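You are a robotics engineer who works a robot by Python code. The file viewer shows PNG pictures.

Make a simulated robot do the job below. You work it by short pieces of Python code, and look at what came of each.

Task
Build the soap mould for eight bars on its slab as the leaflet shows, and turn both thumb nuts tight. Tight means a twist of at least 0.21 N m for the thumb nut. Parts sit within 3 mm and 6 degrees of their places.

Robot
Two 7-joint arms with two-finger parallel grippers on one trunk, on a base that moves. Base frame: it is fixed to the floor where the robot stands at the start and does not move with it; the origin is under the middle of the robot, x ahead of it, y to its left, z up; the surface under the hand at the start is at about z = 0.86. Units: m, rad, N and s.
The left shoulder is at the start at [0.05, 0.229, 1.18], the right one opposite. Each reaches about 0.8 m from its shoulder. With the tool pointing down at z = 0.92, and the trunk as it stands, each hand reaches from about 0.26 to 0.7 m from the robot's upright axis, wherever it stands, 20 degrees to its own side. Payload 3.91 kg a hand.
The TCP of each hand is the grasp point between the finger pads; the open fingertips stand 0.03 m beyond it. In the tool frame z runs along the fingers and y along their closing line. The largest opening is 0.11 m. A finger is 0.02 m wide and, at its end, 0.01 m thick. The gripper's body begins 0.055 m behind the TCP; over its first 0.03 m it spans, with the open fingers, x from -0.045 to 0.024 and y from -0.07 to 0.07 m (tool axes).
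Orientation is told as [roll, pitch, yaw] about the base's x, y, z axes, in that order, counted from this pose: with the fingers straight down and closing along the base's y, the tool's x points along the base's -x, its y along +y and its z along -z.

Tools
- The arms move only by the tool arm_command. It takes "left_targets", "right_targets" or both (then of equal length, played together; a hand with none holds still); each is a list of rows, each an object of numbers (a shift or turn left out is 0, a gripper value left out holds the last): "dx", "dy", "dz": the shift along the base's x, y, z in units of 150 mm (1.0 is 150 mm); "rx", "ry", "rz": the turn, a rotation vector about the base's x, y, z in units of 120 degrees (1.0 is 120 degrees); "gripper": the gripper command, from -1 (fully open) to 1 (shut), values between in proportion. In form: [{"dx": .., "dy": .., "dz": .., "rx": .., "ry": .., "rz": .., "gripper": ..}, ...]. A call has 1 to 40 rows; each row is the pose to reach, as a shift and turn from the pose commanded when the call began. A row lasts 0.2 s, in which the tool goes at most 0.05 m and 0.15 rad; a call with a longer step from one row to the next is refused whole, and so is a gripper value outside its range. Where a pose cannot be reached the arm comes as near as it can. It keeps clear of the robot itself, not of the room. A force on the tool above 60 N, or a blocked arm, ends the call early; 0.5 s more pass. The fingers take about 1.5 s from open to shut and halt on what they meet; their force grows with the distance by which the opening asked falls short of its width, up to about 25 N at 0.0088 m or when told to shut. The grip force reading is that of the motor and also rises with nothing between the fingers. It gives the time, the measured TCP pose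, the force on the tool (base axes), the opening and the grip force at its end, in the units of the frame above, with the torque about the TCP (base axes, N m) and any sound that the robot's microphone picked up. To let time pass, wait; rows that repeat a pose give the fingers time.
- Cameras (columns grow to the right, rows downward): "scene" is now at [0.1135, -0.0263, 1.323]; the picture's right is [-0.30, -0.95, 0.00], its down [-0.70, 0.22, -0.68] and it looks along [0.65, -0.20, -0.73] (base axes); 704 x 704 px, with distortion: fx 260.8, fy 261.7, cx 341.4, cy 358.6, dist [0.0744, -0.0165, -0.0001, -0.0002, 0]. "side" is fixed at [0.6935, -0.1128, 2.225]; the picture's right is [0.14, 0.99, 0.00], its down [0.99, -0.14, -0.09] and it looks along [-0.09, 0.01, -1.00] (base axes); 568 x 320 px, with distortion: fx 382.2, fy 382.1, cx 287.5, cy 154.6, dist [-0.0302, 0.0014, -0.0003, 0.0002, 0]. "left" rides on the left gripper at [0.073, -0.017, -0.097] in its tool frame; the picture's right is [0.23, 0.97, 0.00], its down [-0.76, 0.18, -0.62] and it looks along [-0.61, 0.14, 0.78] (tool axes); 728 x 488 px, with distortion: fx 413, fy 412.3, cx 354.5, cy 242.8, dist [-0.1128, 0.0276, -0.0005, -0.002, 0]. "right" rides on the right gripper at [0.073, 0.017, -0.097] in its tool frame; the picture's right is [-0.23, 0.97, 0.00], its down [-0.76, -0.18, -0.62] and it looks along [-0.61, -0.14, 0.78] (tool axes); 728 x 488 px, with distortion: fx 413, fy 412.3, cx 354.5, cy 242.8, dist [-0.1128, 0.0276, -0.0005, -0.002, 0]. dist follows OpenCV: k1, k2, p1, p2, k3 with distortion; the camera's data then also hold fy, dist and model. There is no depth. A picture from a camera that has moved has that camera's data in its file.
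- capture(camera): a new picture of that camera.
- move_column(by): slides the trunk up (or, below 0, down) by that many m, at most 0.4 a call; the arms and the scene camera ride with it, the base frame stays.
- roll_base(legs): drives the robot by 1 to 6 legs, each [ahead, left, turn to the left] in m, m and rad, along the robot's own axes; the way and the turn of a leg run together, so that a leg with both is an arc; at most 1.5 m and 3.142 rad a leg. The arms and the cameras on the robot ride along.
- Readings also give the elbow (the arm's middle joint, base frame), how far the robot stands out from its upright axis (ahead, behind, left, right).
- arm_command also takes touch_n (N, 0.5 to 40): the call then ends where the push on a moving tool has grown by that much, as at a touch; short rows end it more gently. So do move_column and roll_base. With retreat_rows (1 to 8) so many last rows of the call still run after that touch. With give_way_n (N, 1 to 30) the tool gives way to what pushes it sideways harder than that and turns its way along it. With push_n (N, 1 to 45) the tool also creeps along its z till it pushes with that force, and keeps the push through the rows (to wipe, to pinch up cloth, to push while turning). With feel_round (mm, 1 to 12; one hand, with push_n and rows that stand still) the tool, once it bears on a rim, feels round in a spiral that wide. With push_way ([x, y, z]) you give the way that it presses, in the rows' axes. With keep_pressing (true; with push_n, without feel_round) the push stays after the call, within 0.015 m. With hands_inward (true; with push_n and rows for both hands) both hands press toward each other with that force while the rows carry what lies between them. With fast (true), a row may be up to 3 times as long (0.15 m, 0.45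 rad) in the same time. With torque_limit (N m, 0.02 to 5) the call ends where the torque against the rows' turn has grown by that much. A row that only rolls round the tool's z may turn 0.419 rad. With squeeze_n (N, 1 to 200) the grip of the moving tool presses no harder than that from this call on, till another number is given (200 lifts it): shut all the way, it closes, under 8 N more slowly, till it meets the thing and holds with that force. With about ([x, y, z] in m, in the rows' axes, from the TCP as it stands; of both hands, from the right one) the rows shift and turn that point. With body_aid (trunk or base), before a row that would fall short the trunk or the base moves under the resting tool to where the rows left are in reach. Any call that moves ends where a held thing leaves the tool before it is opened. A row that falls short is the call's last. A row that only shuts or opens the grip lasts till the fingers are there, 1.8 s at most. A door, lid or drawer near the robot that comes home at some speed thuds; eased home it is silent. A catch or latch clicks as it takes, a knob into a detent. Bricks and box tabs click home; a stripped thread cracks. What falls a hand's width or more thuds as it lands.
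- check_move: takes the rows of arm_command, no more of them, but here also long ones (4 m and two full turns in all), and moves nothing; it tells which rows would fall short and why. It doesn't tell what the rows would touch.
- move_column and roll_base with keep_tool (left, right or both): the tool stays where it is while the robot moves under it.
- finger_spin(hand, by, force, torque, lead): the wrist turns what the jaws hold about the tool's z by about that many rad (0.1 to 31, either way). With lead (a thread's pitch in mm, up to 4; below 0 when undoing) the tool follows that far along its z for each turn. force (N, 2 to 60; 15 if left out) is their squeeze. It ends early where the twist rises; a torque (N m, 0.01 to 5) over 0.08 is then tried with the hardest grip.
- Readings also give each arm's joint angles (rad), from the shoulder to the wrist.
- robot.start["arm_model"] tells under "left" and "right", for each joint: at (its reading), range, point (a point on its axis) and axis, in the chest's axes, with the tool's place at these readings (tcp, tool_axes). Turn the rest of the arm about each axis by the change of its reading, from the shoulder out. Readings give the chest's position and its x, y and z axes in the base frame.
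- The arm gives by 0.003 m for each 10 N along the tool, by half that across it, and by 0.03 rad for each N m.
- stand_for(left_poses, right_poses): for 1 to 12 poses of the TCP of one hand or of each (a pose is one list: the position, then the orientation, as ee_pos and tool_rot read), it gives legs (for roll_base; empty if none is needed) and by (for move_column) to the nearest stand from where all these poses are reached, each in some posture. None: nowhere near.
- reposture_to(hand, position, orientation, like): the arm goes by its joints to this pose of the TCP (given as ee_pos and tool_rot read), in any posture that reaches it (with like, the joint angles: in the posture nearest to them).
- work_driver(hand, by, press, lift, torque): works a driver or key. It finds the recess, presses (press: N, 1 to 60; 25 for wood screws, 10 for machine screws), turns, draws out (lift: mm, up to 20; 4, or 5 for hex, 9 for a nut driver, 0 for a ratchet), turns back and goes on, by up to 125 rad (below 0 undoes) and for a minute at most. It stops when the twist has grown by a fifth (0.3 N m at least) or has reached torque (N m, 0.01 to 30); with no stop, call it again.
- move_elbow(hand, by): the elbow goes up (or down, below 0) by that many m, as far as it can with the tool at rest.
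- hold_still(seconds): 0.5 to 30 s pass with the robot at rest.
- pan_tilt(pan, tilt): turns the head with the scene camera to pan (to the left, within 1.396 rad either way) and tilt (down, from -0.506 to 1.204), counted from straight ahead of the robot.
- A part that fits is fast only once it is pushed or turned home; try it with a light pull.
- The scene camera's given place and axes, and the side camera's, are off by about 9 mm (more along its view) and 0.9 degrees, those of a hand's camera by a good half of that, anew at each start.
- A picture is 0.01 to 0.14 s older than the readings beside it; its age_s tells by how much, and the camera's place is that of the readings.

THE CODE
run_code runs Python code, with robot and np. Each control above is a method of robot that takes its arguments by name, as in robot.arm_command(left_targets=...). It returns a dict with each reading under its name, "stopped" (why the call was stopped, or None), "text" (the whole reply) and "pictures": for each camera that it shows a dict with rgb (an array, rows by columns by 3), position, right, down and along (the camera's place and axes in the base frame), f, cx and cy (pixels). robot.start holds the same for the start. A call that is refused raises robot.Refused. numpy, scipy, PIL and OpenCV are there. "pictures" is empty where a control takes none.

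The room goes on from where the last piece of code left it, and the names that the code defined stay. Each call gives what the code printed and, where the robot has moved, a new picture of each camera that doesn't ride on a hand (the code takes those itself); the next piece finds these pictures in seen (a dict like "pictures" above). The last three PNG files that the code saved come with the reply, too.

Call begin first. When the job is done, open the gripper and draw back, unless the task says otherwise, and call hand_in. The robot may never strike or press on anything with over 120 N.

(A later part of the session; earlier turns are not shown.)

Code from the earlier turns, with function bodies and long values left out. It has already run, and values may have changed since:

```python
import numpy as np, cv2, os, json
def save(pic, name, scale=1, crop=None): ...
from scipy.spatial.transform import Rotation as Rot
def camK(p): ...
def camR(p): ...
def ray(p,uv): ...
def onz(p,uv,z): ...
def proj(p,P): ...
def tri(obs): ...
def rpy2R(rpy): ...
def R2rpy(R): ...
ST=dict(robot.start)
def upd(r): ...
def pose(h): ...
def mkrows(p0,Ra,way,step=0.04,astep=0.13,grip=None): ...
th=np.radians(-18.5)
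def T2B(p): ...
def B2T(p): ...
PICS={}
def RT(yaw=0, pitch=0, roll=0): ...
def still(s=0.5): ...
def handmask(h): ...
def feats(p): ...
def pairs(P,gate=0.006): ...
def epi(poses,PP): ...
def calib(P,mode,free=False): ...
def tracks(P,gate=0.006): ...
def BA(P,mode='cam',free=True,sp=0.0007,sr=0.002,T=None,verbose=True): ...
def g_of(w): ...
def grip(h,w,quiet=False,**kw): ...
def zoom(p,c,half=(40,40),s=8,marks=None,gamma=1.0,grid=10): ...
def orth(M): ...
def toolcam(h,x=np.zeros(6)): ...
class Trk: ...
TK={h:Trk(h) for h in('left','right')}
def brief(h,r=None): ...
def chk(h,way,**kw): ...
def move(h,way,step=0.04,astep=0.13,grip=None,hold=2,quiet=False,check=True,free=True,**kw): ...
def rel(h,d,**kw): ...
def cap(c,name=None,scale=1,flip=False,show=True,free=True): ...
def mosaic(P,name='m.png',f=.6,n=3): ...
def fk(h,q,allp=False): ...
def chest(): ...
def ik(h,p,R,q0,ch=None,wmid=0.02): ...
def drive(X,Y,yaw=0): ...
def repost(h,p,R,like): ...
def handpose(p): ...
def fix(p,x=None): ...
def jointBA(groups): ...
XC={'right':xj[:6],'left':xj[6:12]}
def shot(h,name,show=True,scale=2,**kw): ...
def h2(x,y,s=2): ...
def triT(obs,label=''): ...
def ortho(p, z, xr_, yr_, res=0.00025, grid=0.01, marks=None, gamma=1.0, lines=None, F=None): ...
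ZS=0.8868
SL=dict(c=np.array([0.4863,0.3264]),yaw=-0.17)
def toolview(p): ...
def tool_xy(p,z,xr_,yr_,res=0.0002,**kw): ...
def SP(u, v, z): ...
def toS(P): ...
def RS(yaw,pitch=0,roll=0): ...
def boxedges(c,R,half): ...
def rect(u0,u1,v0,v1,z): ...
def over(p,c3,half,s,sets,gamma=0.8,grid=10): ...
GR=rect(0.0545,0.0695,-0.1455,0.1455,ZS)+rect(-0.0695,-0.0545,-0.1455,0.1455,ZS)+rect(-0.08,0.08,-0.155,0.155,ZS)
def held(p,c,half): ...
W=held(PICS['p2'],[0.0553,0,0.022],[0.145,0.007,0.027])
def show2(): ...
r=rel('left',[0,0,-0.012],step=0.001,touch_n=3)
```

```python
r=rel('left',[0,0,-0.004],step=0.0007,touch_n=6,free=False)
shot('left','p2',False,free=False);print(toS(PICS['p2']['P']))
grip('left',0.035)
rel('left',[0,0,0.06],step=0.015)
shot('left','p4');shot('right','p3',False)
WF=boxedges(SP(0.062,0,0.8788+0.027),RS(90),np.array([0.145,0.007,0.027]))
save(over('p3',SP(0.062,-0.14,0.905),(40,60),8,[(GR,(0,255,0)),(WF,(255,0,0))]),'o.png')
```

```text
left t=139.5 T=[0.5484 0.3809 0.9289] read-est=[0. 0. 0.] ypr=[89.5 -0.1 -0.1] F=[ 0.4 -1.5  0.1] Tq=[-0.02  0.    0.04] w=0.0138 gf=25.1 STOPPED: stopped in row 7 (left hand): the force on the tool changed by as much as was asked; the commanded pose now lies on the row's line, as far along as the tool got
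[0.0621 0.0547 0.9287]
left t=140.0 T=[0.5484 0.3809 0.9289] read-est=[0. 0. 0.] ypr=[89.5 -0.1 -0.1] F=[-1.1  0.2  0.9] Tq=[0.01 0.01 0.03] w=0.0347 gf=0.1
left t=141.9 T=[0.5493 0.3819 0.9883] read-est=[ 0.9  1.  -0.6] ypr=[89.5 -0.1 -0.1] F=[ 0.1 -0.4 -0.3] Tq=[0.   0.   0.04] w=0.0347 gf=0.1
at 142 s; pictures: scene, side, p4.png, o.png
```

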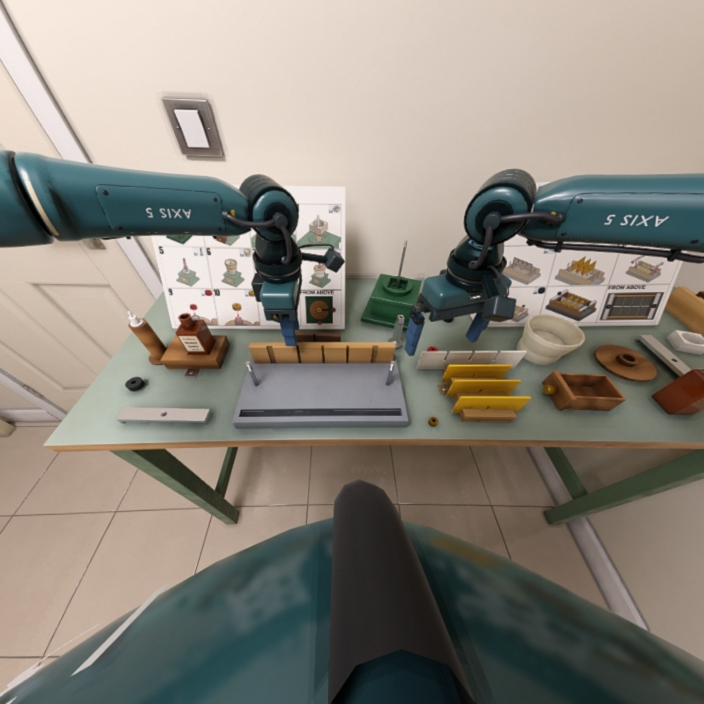

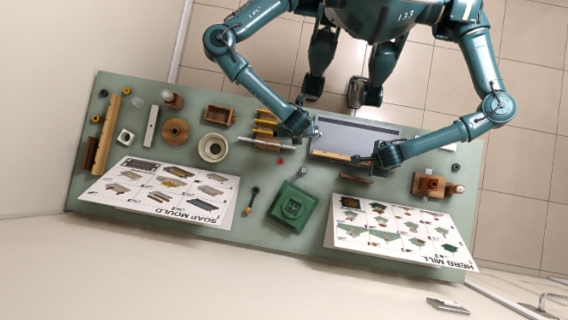

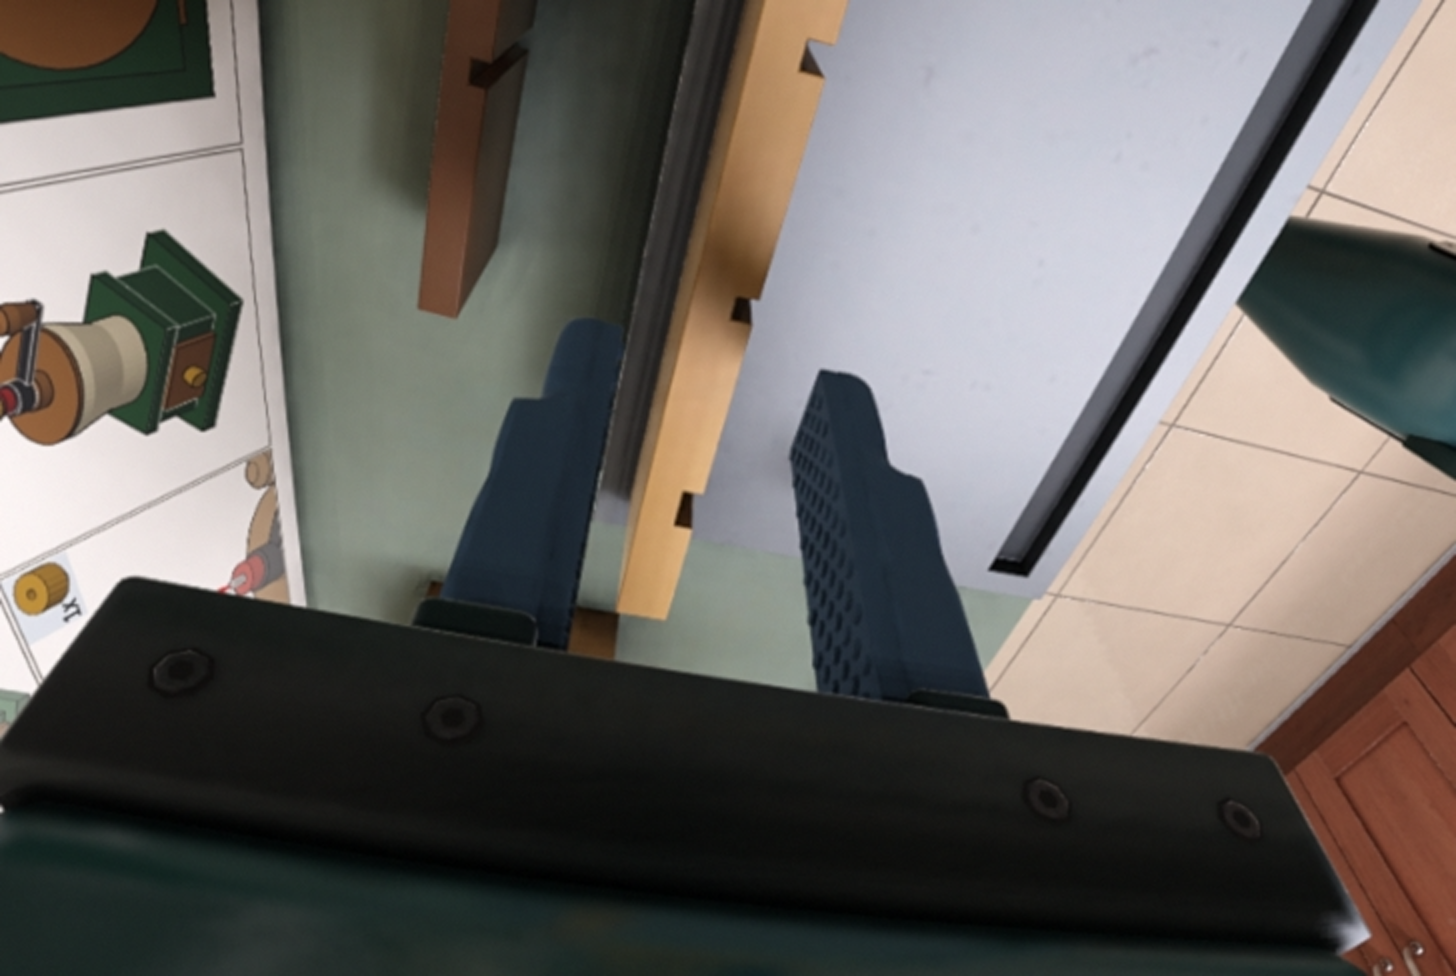

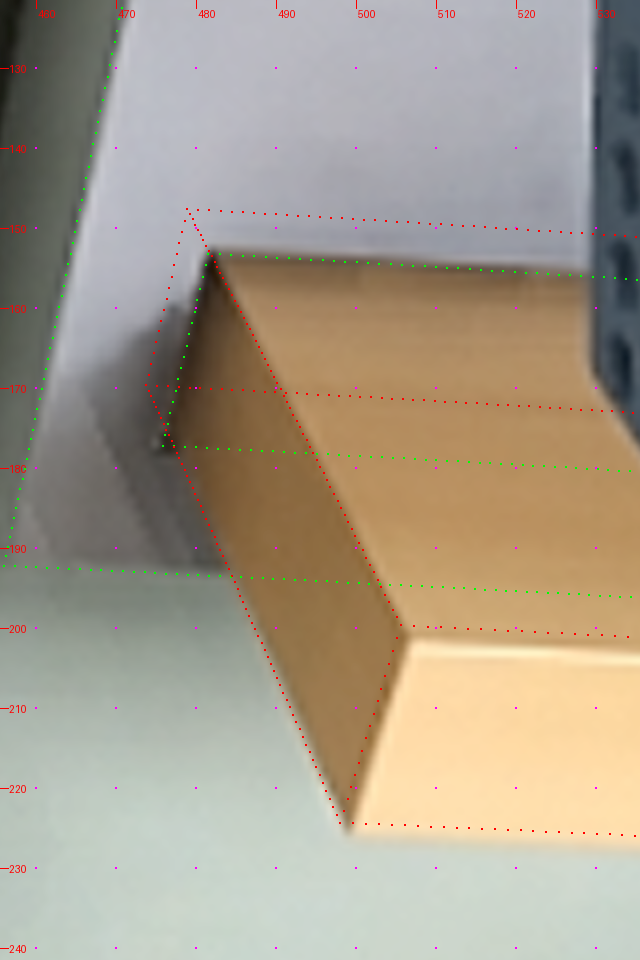

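```python
move('left',[(T2B([0.548,0.40,1.08]),RT(90)),(T2B([0.46,0.52,1.12]),RT(90))])
move('right',[(T2B([0.51,0.10,1.08]),RT(10)),(T2B([0.48,0.06,1.13]),RT(0))])
print(ST['stands out'])
drive(0.07,-0.02)
move('right',(T2B([0.50,-0.50,1.10]),RT(10,0)),step=0.03);shot('right','wa1');print(B2T(ST['right_elbow']),ST['stands out'])
move('right',(T2B([0.60,-0.52,1.10]),RT(0,0)),step=0.03);shot('right','wa2');print(B2T(ST['right_elbow']),ST['stands out'])
```

```text
left t=143.9 T=[0.4599 0.5195 1.1198] read-est=[-0.1 -0.7 -0.2] ypr=[90.   0.2 -0. ] F=[-0.8 -0.2  0.3] Tq=[-0.01 -0.   -0.01] w=0.0347 gf=0.0
right t=145.3 T=[0.4795 0.0599 1.1305] read-est=[-0.7 -0.2  0.7] ypr=[0.2 0.  0.1] F=[ 0.6 -0.1 -0.5] Tq=[ 0.    0.02 -0.04] w=0.1098 gf=0.1
[0.478, 0.295, 0.533, 0.523]
base [ 0.072  -0.0172  1.187 ] 0.51 None t 148.4
Traceback (most recent call last):
  File "code32", line 6, in <module>
    move('right',(T2B([0.50,-0.50,1.10]),RT(10,0)),step=0.03);shot('right','wa1');print(B2T(ST['right_elbow']),ST['stands out'])
    ~~~~^^^^^^^^^^^^^^^^^^^^^^^^^^^^^^^^^^^^^^^^^^^^^^^^^^^^^
  File "code12", line 42, in move
    if 'every row is in reach' not in c: raise RuntimeError(c)
                                         ^^^^^^^^^^^^^^^^^^^^^
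RuntimeError: right hand would fall short: row 9, 10, 11 (row 9: joint 7 at its end (1 is at the shoulder); short by 0.021 m and 0.017 rad; another posture of the arm reaches the last pose; with body_aid the robot looks for a place from which the rows are in reach)
at 148 s; pictures: scene, side
```

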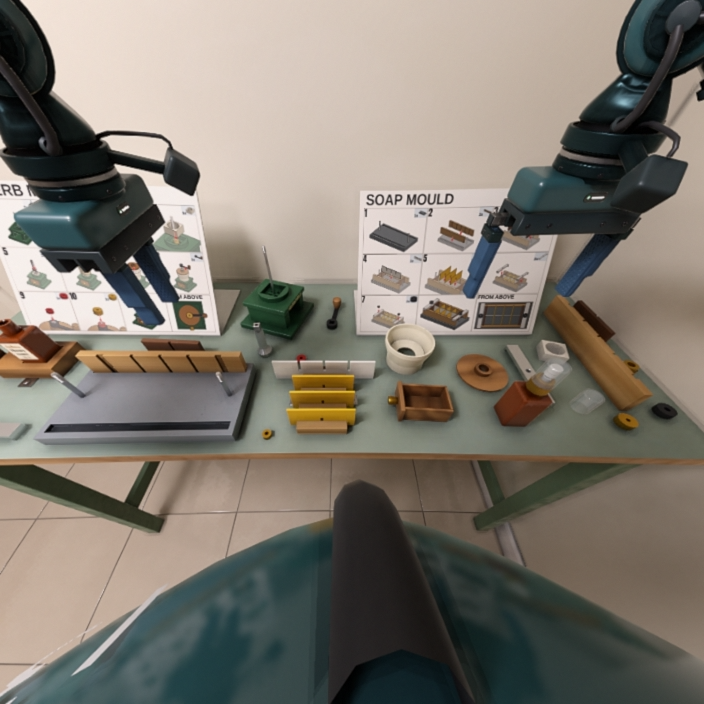

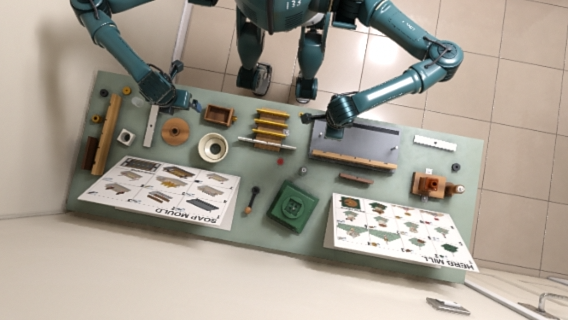

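```python
move('right',(T2B([0.52,-0.48,1.10]),RT(-20,0)),step=0.03);shot('right','wa1');print(B2T(ST['right_elbow']),ST['stands out'])
move('right',(T2B([0.60,-0.52,1.10]),RT(-15,0)),step=0.03);shot('right','wa2');print(B2T(ST['right_elbow']),ST['stands out'])
```

```text
right t=150.6 T=[ 0.5195 -0.4802  1.1001] read-est=[-0.3 -0.1  0.1] ypr=[-19.8  -0.1   0. ] F=[ 0.3 -0.1  0.3] Tq=[ 0.03  0.02 -0.05] w=0.1098 gf=0.1
[ 0.231  -0.5374  1.2252] [0.492, 0.295, 0.533, 0.575]
right t=152.2 T=[ 0.5998 -0.5197  1.0997] read-est=[-0.4  0.5 -0.5] ypr=[-15.  -0.  -0.] F=[-0.5  0.5 -0.6] Tq=[-0.    0.01  0.03] w=0.1098 gf=0.0
[ 0.3059 -0.492   1.2427] [0.572, 0.295, 0.533, 0.577]
at 152 s; pictures: scene, side, wa1.png, wa2.png
```

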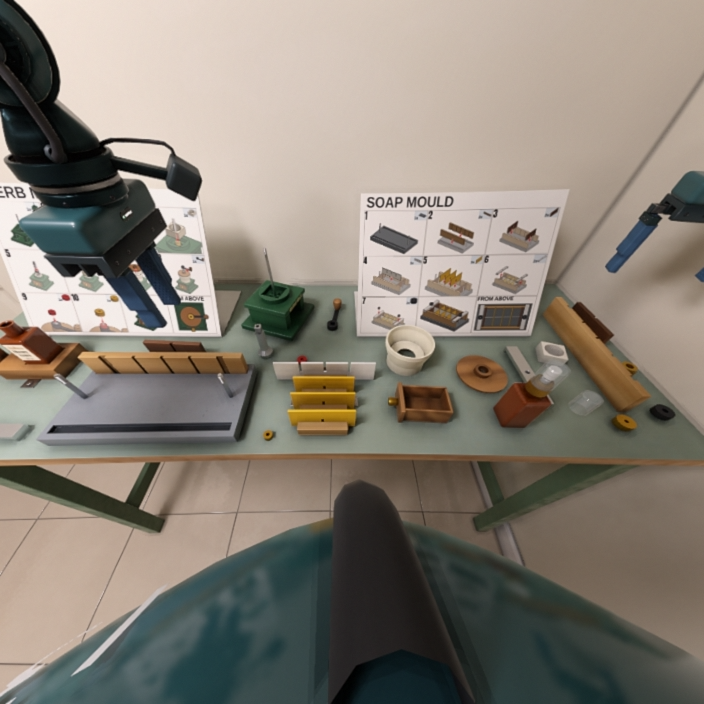

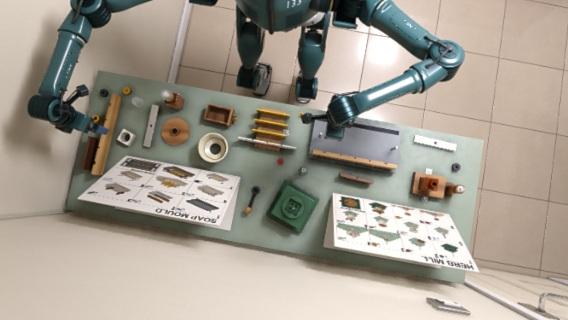

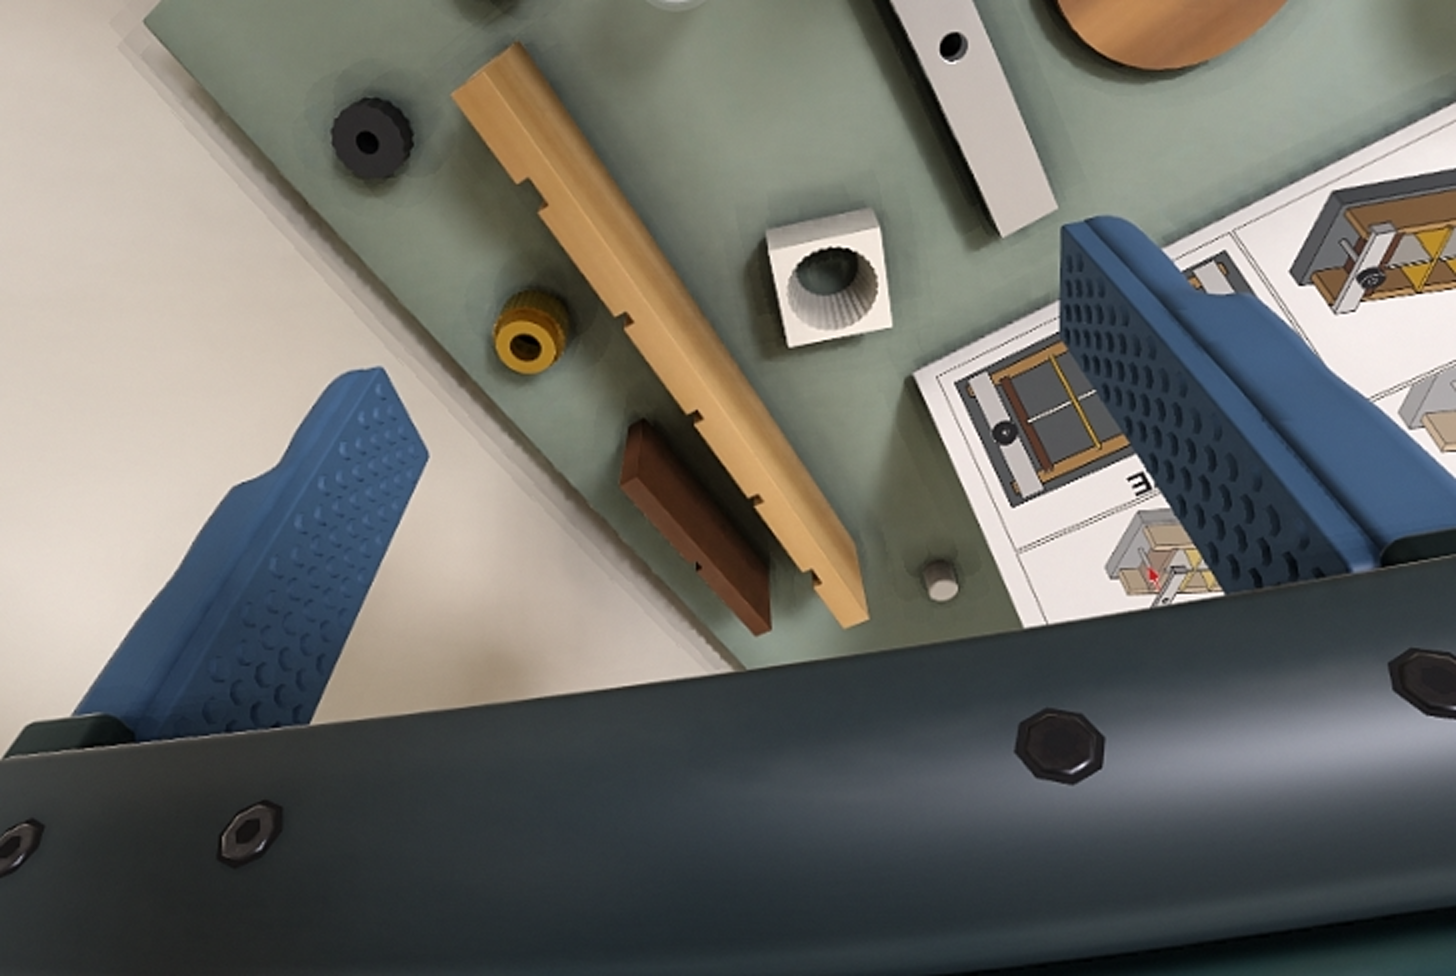

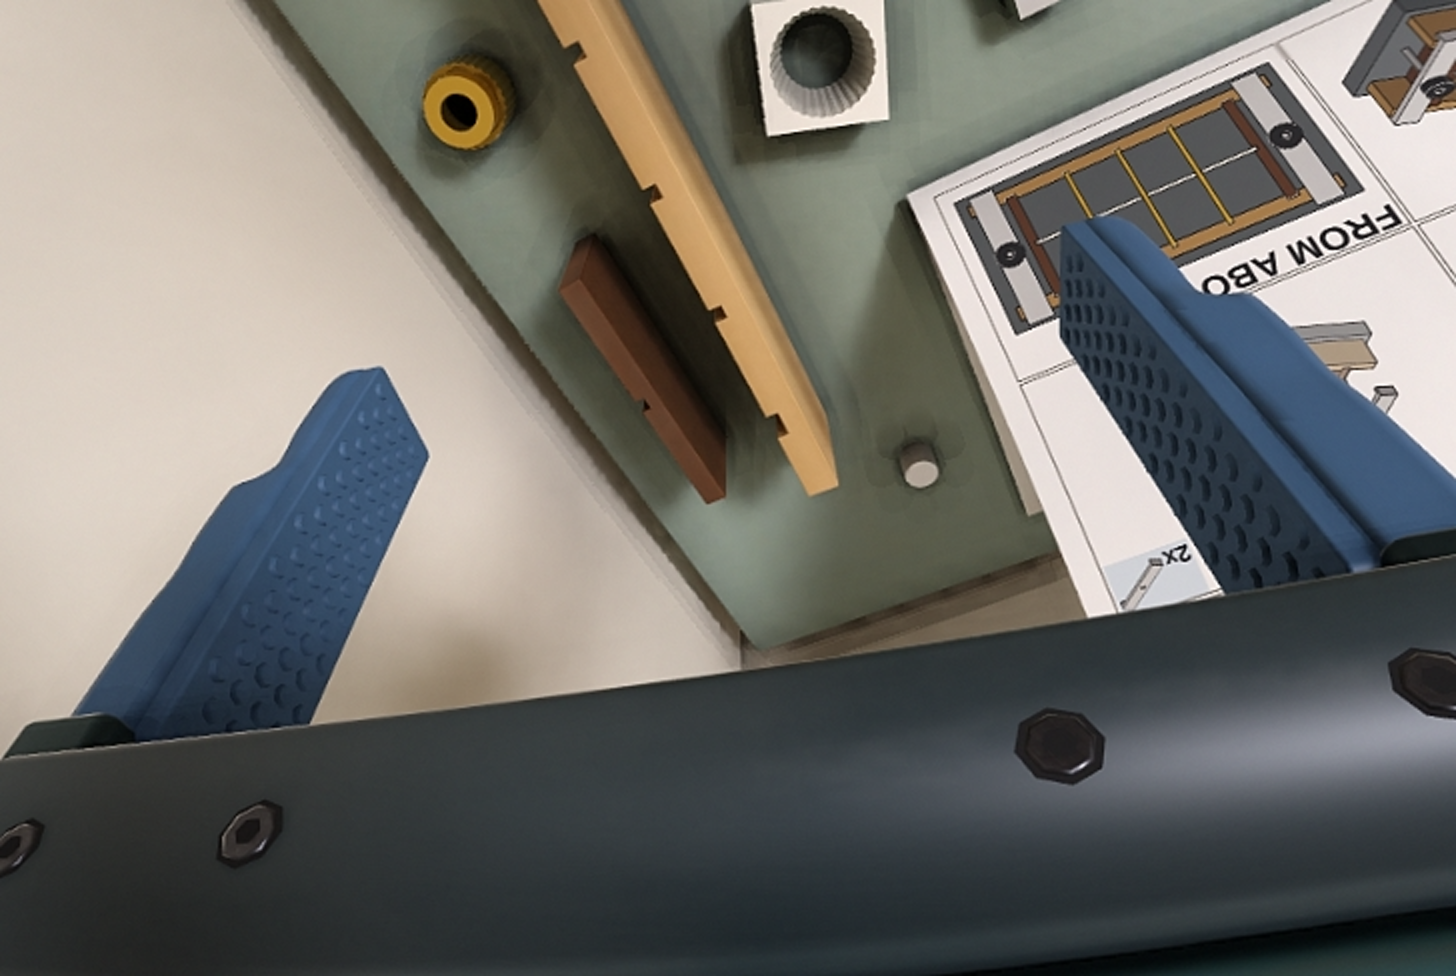

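```python
triT([('wa1',h2(844,629)),('wa2',h2(810,496))],'wall far corner -y')
triT([('wa1',h2(869,620)),('wa2',h2(838,486))],'wall far corner +y')
triT([('wa1',h2(618,484)),('wa2',h2(560,290))],'board near -y')
triT([('wa1',h2(756,637)),('wa2',h2(708,504))],'board far -y')
triT([('wa1',h2(524,346)),('wa2',h2(459,111))],'brass knob')
triT([('wa1',h2(914,374)),('wa2',h2(906,198))],'leaflet corner')
print('nut',B2T(onz(PICS['wa1'],h2(367,142),0.875)))
print('table corner',B2T(onz(PICS['wa2'],h2(757,650),0.86)),B2T(onz(PICS['wa1'],h2(143,21),0.86)))
# the room's corner: an upright line, seen from several places
def vline(obs):
    A=[];b=[]
    for p,uv in obs:
        v=B2T(ray(p,uv)[0]);o=B2T(p['position']);n=np.array([-v[1],v[0]]);n/=np.linalg.norm(n);A.append(n);b.append(n@o[:2])
    return np.linalg.lstsq(np.array(A),np.array(b),rcond=None)[0]
l2=dict(PICS['leaf2']);l1=dict(PICS['leaf1'])
fl=lambda x,y:(727-h2(x,y)[0],487-h2(x,y)[1])
def camfix(p,h):
    q=dict(p);R=camR(p);q['position']=p['position']+R@XC[h][:3];R=R@Rot.from_rotvec(XC[h][3:]).as_matrix()
    q['right'],q['down'],q['along']=R.T;return q
print(vline([(PICS['wa2'],h2(742,640)),(camfix(l2,'right'),fl(1400,600)),(camfix(l1,'right'),fl(1412,620)),(robot.start['pictures']['scene'],(640,140))]))
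print(vline([(PICS['wa2'],h2(742,640)),(camfix(l1,'right'),fl(1412,620))]))
save(np.hstack([ortho('wa1',0.914,(0.43,0.80),(-0.68,-0.48),0.0004),ortho('wa2',0.914,(0.43,0.80),(-0.68,-0.48),0.0004)]),'o.png')
```

```text
wall far corner -y [ 0.7565 -0.5576  0.9168] [0.0001, 0.0001]
wall far corner +y [ 0.7577 -0.5448  0.9162] [0.0004, 0.0004]
board near -y [ 0.6318 -0.604   0.9026] [0.0003, 0.0003]
board far -y [ 0.7453 -0.6012  0.9098] [0.0001, 0.0001]
brass knob [ 0.5624 -0.6048  0.8816] [0.0001, 0.0001]
leaflet corner [ 0.6764 -0.4738  0.8616] [0.0006, 0.0006]
nut [ 0.4641 -0.6012  0.875 ]
table corner [ 0.8983 -0.6502  0.86  ] [ 0.3824 -0.6466  0.86  ]
[ 0.9387 -0.6771]
[ 0.9242 -0.6727]
at 152 s; pictures: o.png
```

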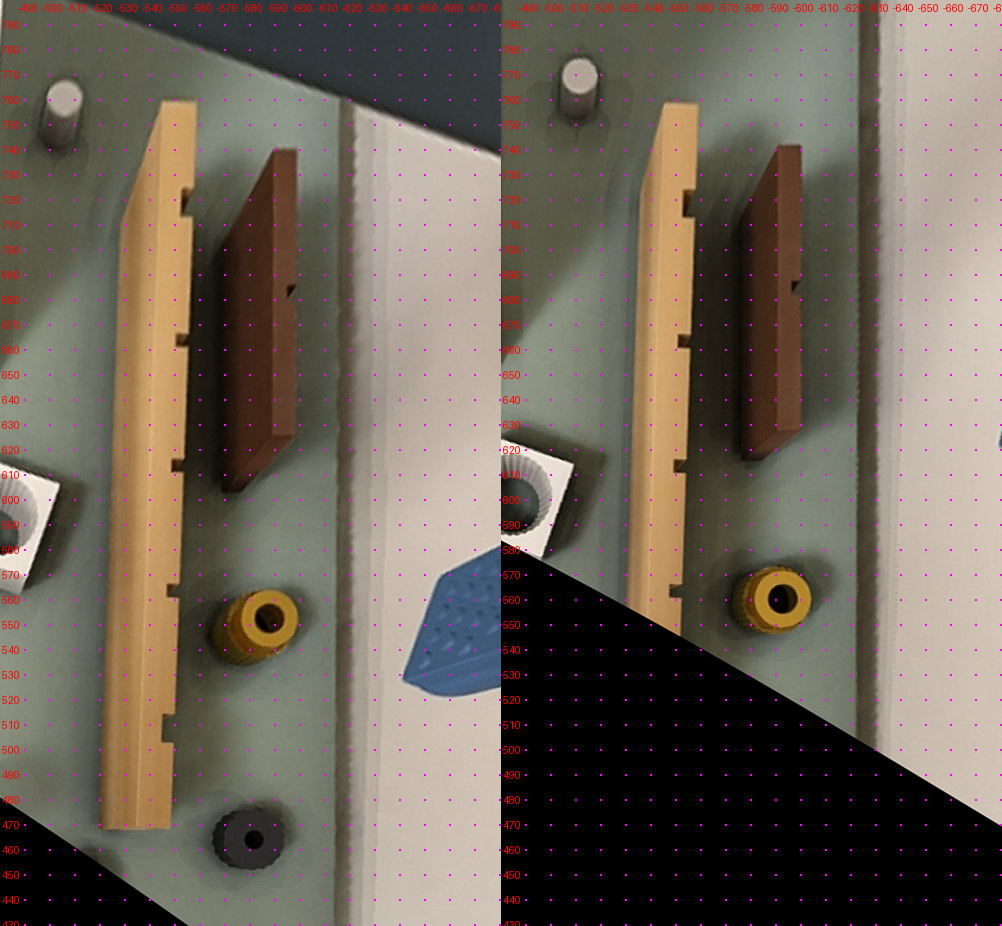

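```python
p=T2B([0.58,-0.48,1.10])
move('right',(p,RT(-100)),astep=0.145,grip=g_of(0.03))
move('right',(p,RT(-182)),astep=0.145)
move('right',(T2B([0.6138,-0.5465,1.04]),RT(-182)),step=0.02);shot('right','wa3');print(B2T(ST['right_elbow']),ST['stands out'])
move('right',(T2B([0.6138,-0.5465,0.96]),RT(-182)),step=0.02,touch_n=4);shot('right','wa4',False)
save(np.hstack([ortho(n,0.914,(0.44,0.70),(-0.62,-0.50),0.0003) for n in('wa1','wa3','wa4')]),'o.png')
```

```text
right t=154.9 T=[ 0.5802 -0.4804  1.0999] read-est=[ 0.4 -0.7 -0.3] ypr=[-100.2   -0.    -0.1] F=[ 0.1 -0.2  0. ] Tq=[-0.01  0.01  0.  ] w=0.0299 gf=0.2
right t=157.6 T=[ 0.58   -0.4795  1.1001] read-est=[-0.1  0.9  0.2] ypr=[178.    0.2  -0. ] F=[-0.3  0.1 -0.4] Tq=[-0.01 -0.03  0.02] w=0.0299 gf=0.0
right t=159.2 T=[ 0.6135 -0.5464  1.0399] read-est=[-0.7  0.3 -0.1] ypr=[178.2   0.1  -0. ] F=[0.4 0.3 0.8] Tq=[-0.03 -0.    0.02] w=0.0299 gf=0.1
[ 0.3227 -0.485   1.222 ] [0.637, 0.295, 0.534, 0.591]
right t=162.9 T=[ 0.6142 -0.5464  0.9603] read-est=[1.4 0.2 1.1] ypr=[177.9  -0.1  -0. ] F=[-0.1  0.7  0.4] Tq=[ 0.04  0.01 -0.03] w=0.0299 gf=0.1
at 163 s; pictures: scene, side, wa3.png, o.png
```

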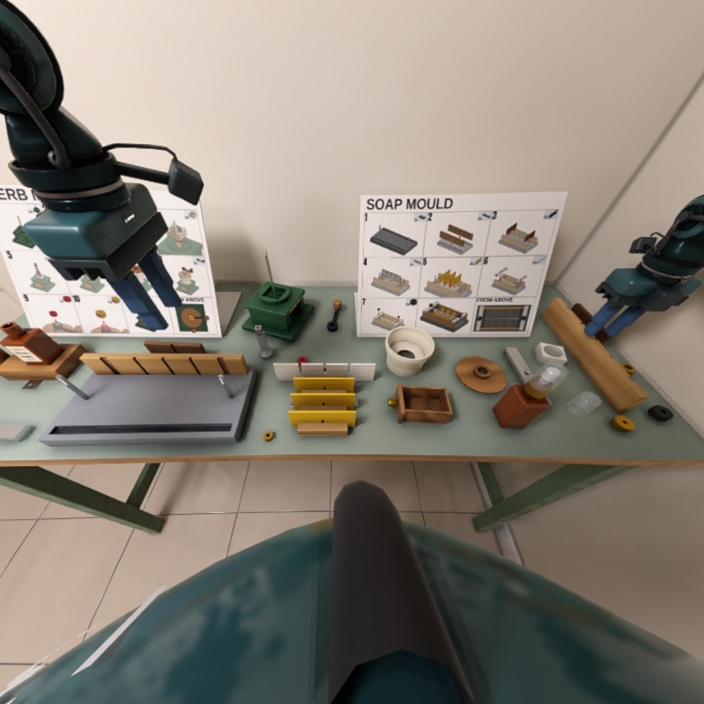

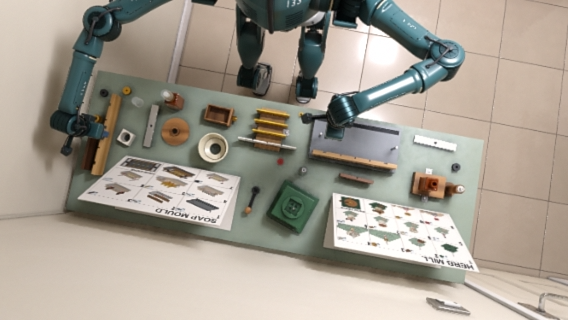

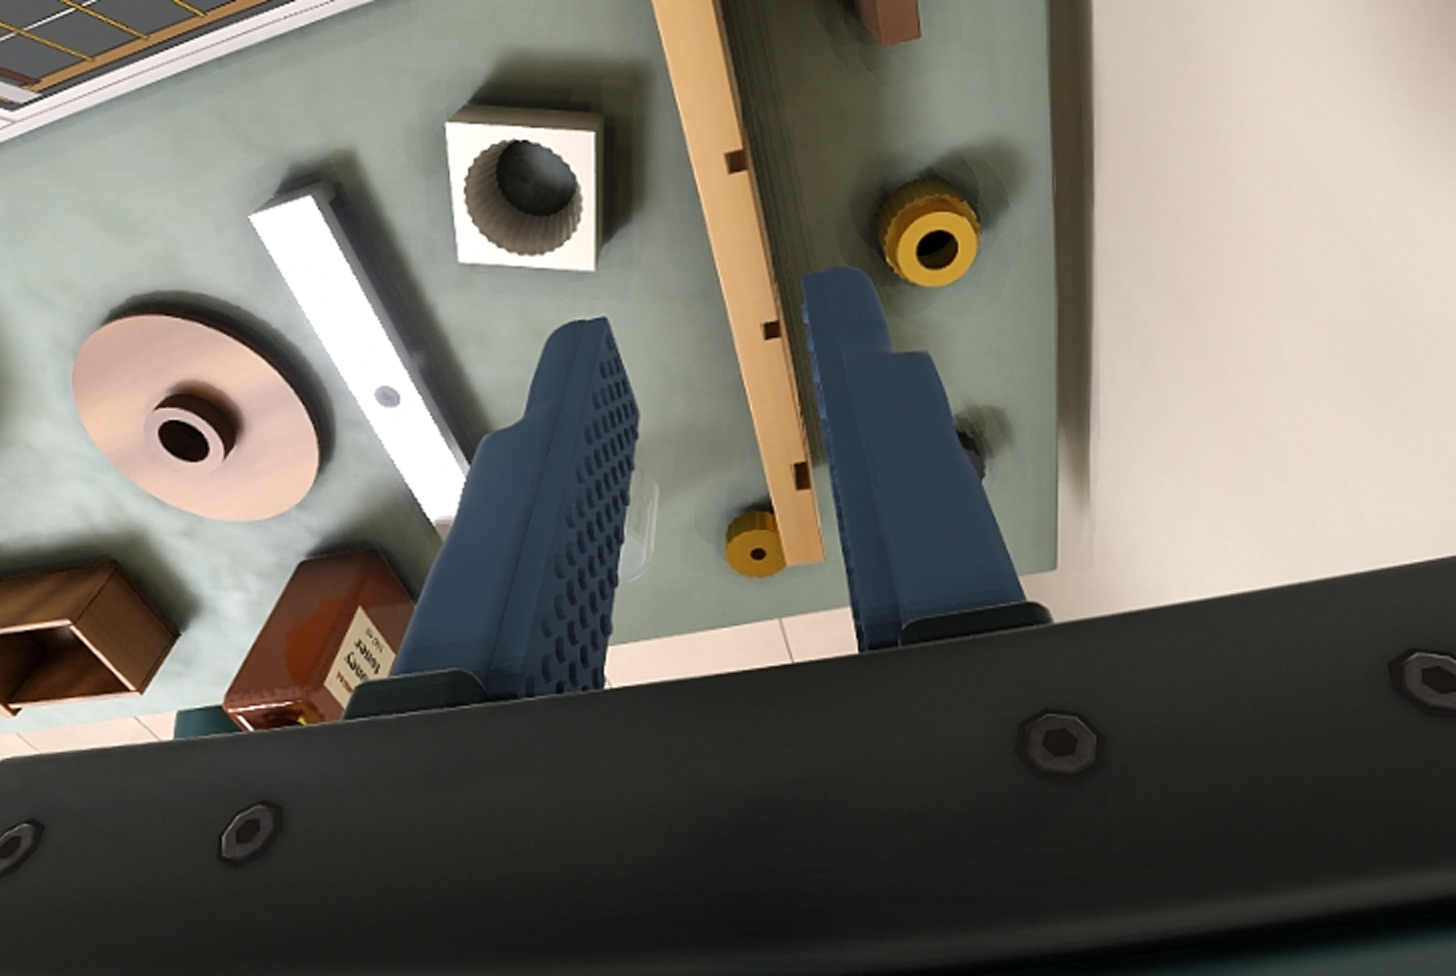

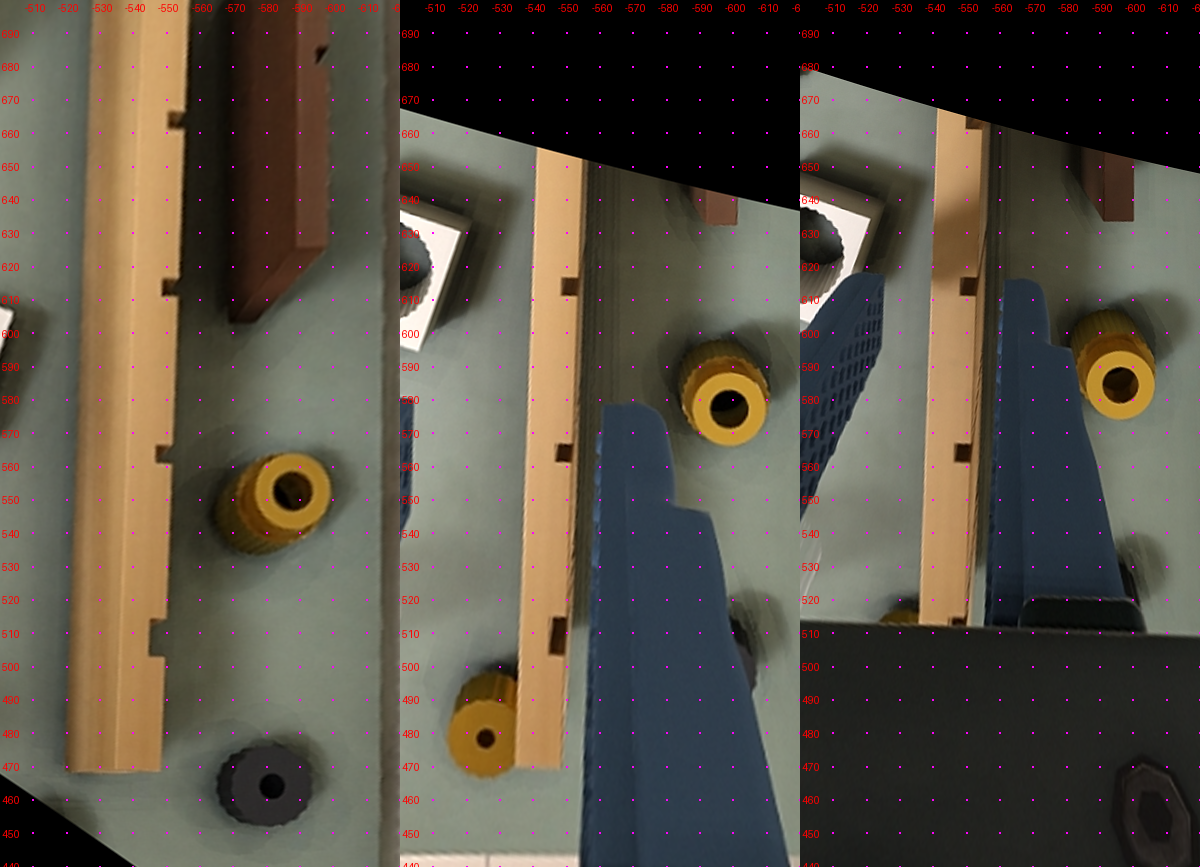

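```python
r=move('right',(T2B([0.614,-0.5464,0.909]),RT(-182)),step=0.02,touch_n=4)
assert not r['stopped']
shot('right','wa5',False)
grip('right',0.0);still(0.5);shot('right','wa6',False)
rel('right',[0,0,0.02],step=0.007);brief('right');shot('right','wa7',False)
save(np.hstack([tool_xy(n,-0.005,(-0.05,0.08),(-0.03,0.03),0.00015,gamma=.7) for n in('wa5','wa6','wa7')]),'o.png')
print(B2T(PICS['wa5']['P']),B2T(PICS['wa6']['P']))
```

```text
right t=165.6 T=[ 0.6138 -0.5462  0.9089] read-est=[-0.8  0.7 -0.2] ypr=[177.9  -0.1  -0. ] F=[-0.6  0.5 -0.1] Tq=[-0.01  0.01  0.01] w=0.0299 gf=0.0
right t=166.4 T=[ 0.6137 -0.5461  0.9089] read-est=[-0.6  0.4 -0.1] ypr=[177.9  -0.1   0. ] F=[ 0.3 -0.4  0.4] Tq=[0.01 0.01 0.01] w=0.0137 gf=25.0
right t=168.0 T=[ 0.6135 -0.546   0.9288] read-est=[-0.7  0.5 -0.5] ypr=[177.9  -0.1   0. ] F=[ 0.4 -0.5 -1.3] Tq=[ 0.01  0.01 -0.03] w=0.0137 gf=25.0
right t=168.0 T=[ 0.6135 -0.546   0.9288] read-est=[-0.7  0.5 -0.5] ypr=[177.9  -0.1   0. ] F=[ 0.4 -0.5 -1.3] Tq=[ 0.01  0.01 -0.03] w=0.0137 gf=25.0
[ 0.6134 -0.5457  0.9087] [ 0.6133 -0.5458  0.9089]
at 168 s; pictures: scene, side, o.png
```

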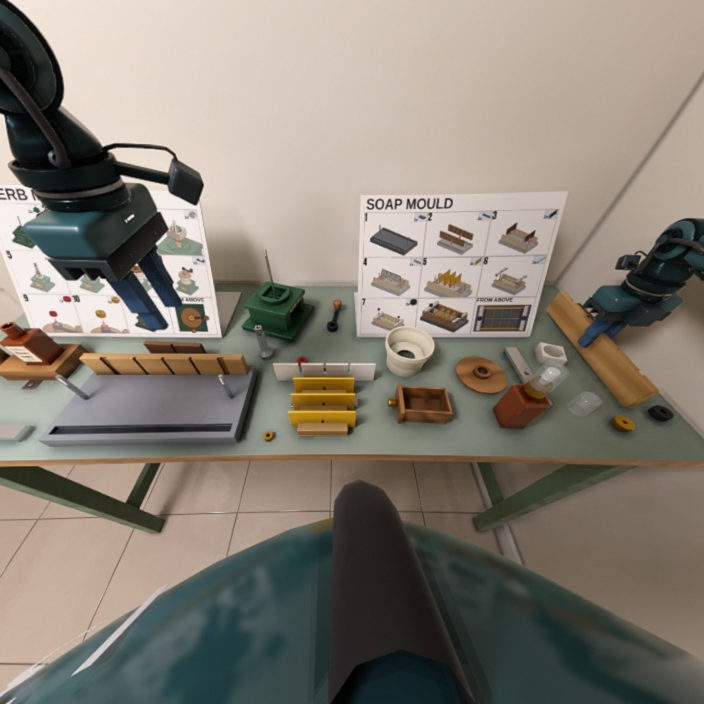

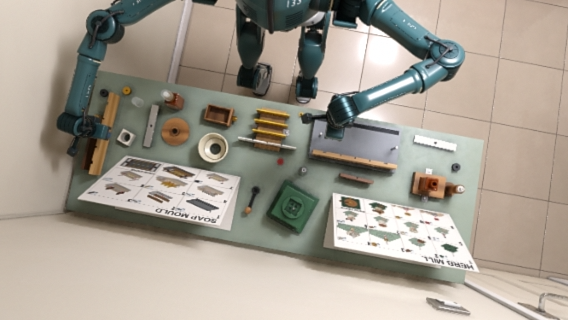

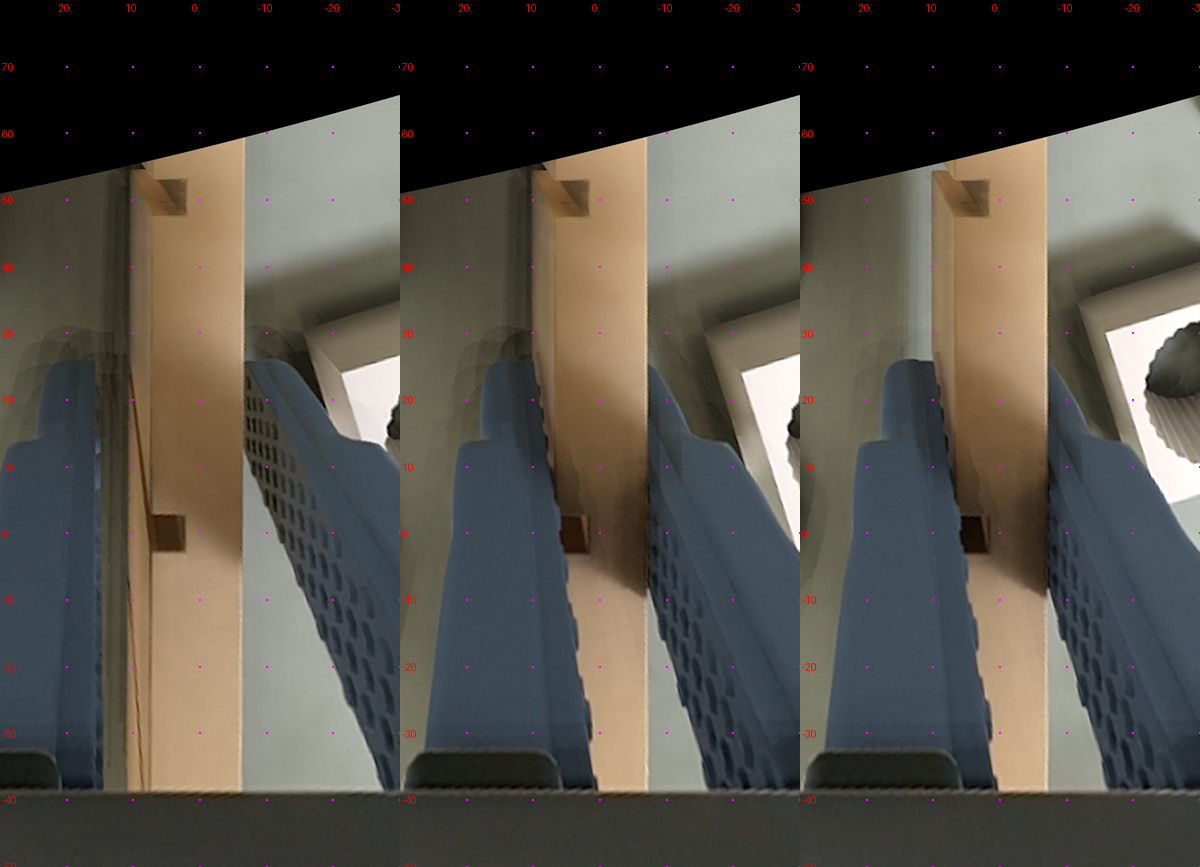

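```python
move('right',[(T2B([0.61,-0.546,1.11]),RT(-182)),(T2B([0.56,-0.38,1.12]),RT(-180))],step=0.025)
move('right',(T2B([0.50,-0.30,1.12]),RT(-90)),astep=0.09);print(B2T(ST['right_elbow']),ST['stands out'])
move('left',(T2B([0.46,0.30,1.12]),RT(0)),astep=0.14,grip=-1)
drive(0.03,0.36)
```

```text
right t=171.6 T=[ 0.5595 -0.3797  1.1209] read-est=[-0.7  0.4  1.3] ypr=[180.    0.2   0.2] F=[ 0.4 -0.2 -1.6] Tq=[ 0.07  0.   -0.02] w=0.0137 gf=25.0
right t=175.7 T=[ 0.5003 -0.301   1.1191] read-est=[ 0.3 -1.  -0.9] ypr=[-89.9  -0.1   0. ] F=[-0.1 -0.4 -1.6] Tq=[-0.04 -0.01  0.  ] w=0.0137 gf=25.1
[ 0.2853 -0.5012  1.2544] [0.484, 0.295, 0.533, 0.553]
left t=178.6 T=[0.4589 0.3017 1.1204] read-est=[-0.7  1.1  0.3] ypr=[ 0.1 -0.1  0. ] F=[-0.3 -0.4 -0.1] Tq=[-0.03  0.01 -0.02] w=0.1099 gf=0.1
base [0.0319 0.3538 1.1913] -0.06 None t 182.6
at 183 s; pictures: scene, side
```

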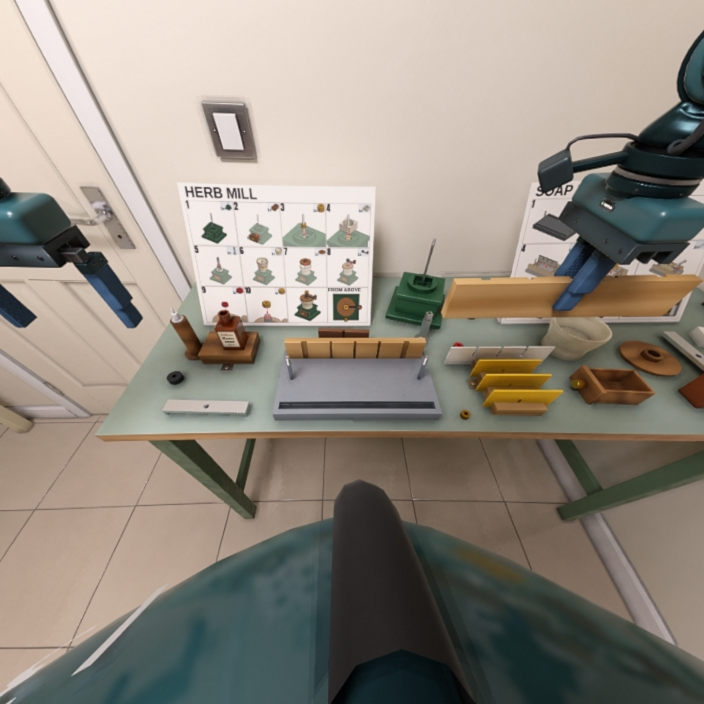

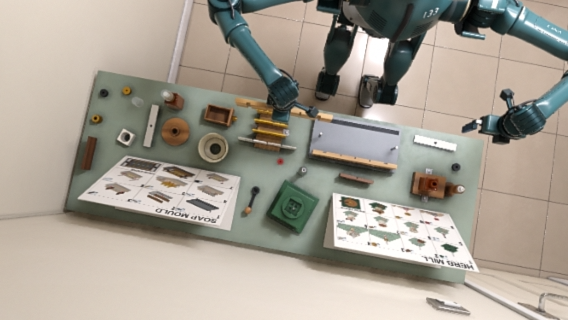

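```python
move('right',[(SP(-0.062,0.0,1.06),RS(-90)),(SP(-0.062,0.0,0.96),RS(-90))],step=0.025)
shot('right','p1',False)
move('right',(SP(-0.0618,0.0001,0.9385),RS(-90)),step=0.005,touch_n=4)
shot('right','p2',False)
move('left',[(T2B([0.43,0.58,1.08]),RT(-15)),(T2B([0.42,0.555,1.0]),RT(-15))],step=0.03)
shot('left','p3')
def pr_pose(n,yaw):
    p=PICS[n];e=np.degrees(Rot.from_matrix(p['R']@RS(yaw).T).as_rotvec());print(n,'slab mm',(toS(p['P'])*1000).round(2),'rot err deg',B2T(e).round(2))
def show2():
    W=held(PICS['p2'],[-0.0001,-0.0002,0.022],[0.145,0.007,0.027]);pr_pose('p2',-90)
    return np.hstack([over('p3',SP(-0.062,0.14,0.905),(45,60),8,[(GR,(0,255,0)),(W,(255,0,0))]),over('p2',(345,70),(45,60),8,[(GR,(0,255,0)),(W,(255,0,0))],gamma=0.5)])
save(show2(),'o1.png')
```

```text
right t=186.5 T=[0.4253 0.3276 0.9595] read-est=[ 0.5  0.6 -0.2] ypr=[-90.2  -0.1  -0. ] F=[ 0.2 -0.  -0.8] Tq=[-0.03  0.01 -0.05] w=0.0137 gf=24.7
right t=188.1 T=[0.4241 0.3267 0.9387] read-est=[-1.   0.1  0.6] ypr=[-90.2  -0.   -0. ] F=[ 0.4 -0.7 -1.6] Tq=[-0.03  0.02  0.  ] w=0.0137 gf=25.6
left t=190.1 T=[0.4199 0.555  0.9987] read-est=[-0.  0. -1.] ypr=[-15.1   0.   -0.1] F=[ 0.1  0.9 -0.4] Tq=[-0.03 -0.01  0.  ] w=0.1099 gf=0.1
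p2 slab mm [-62.76   0.33 939.22] rot err deg [-0.16  0.   -0.14]
at 190 s; pictures: scene, side, p3.png, o1.png
```

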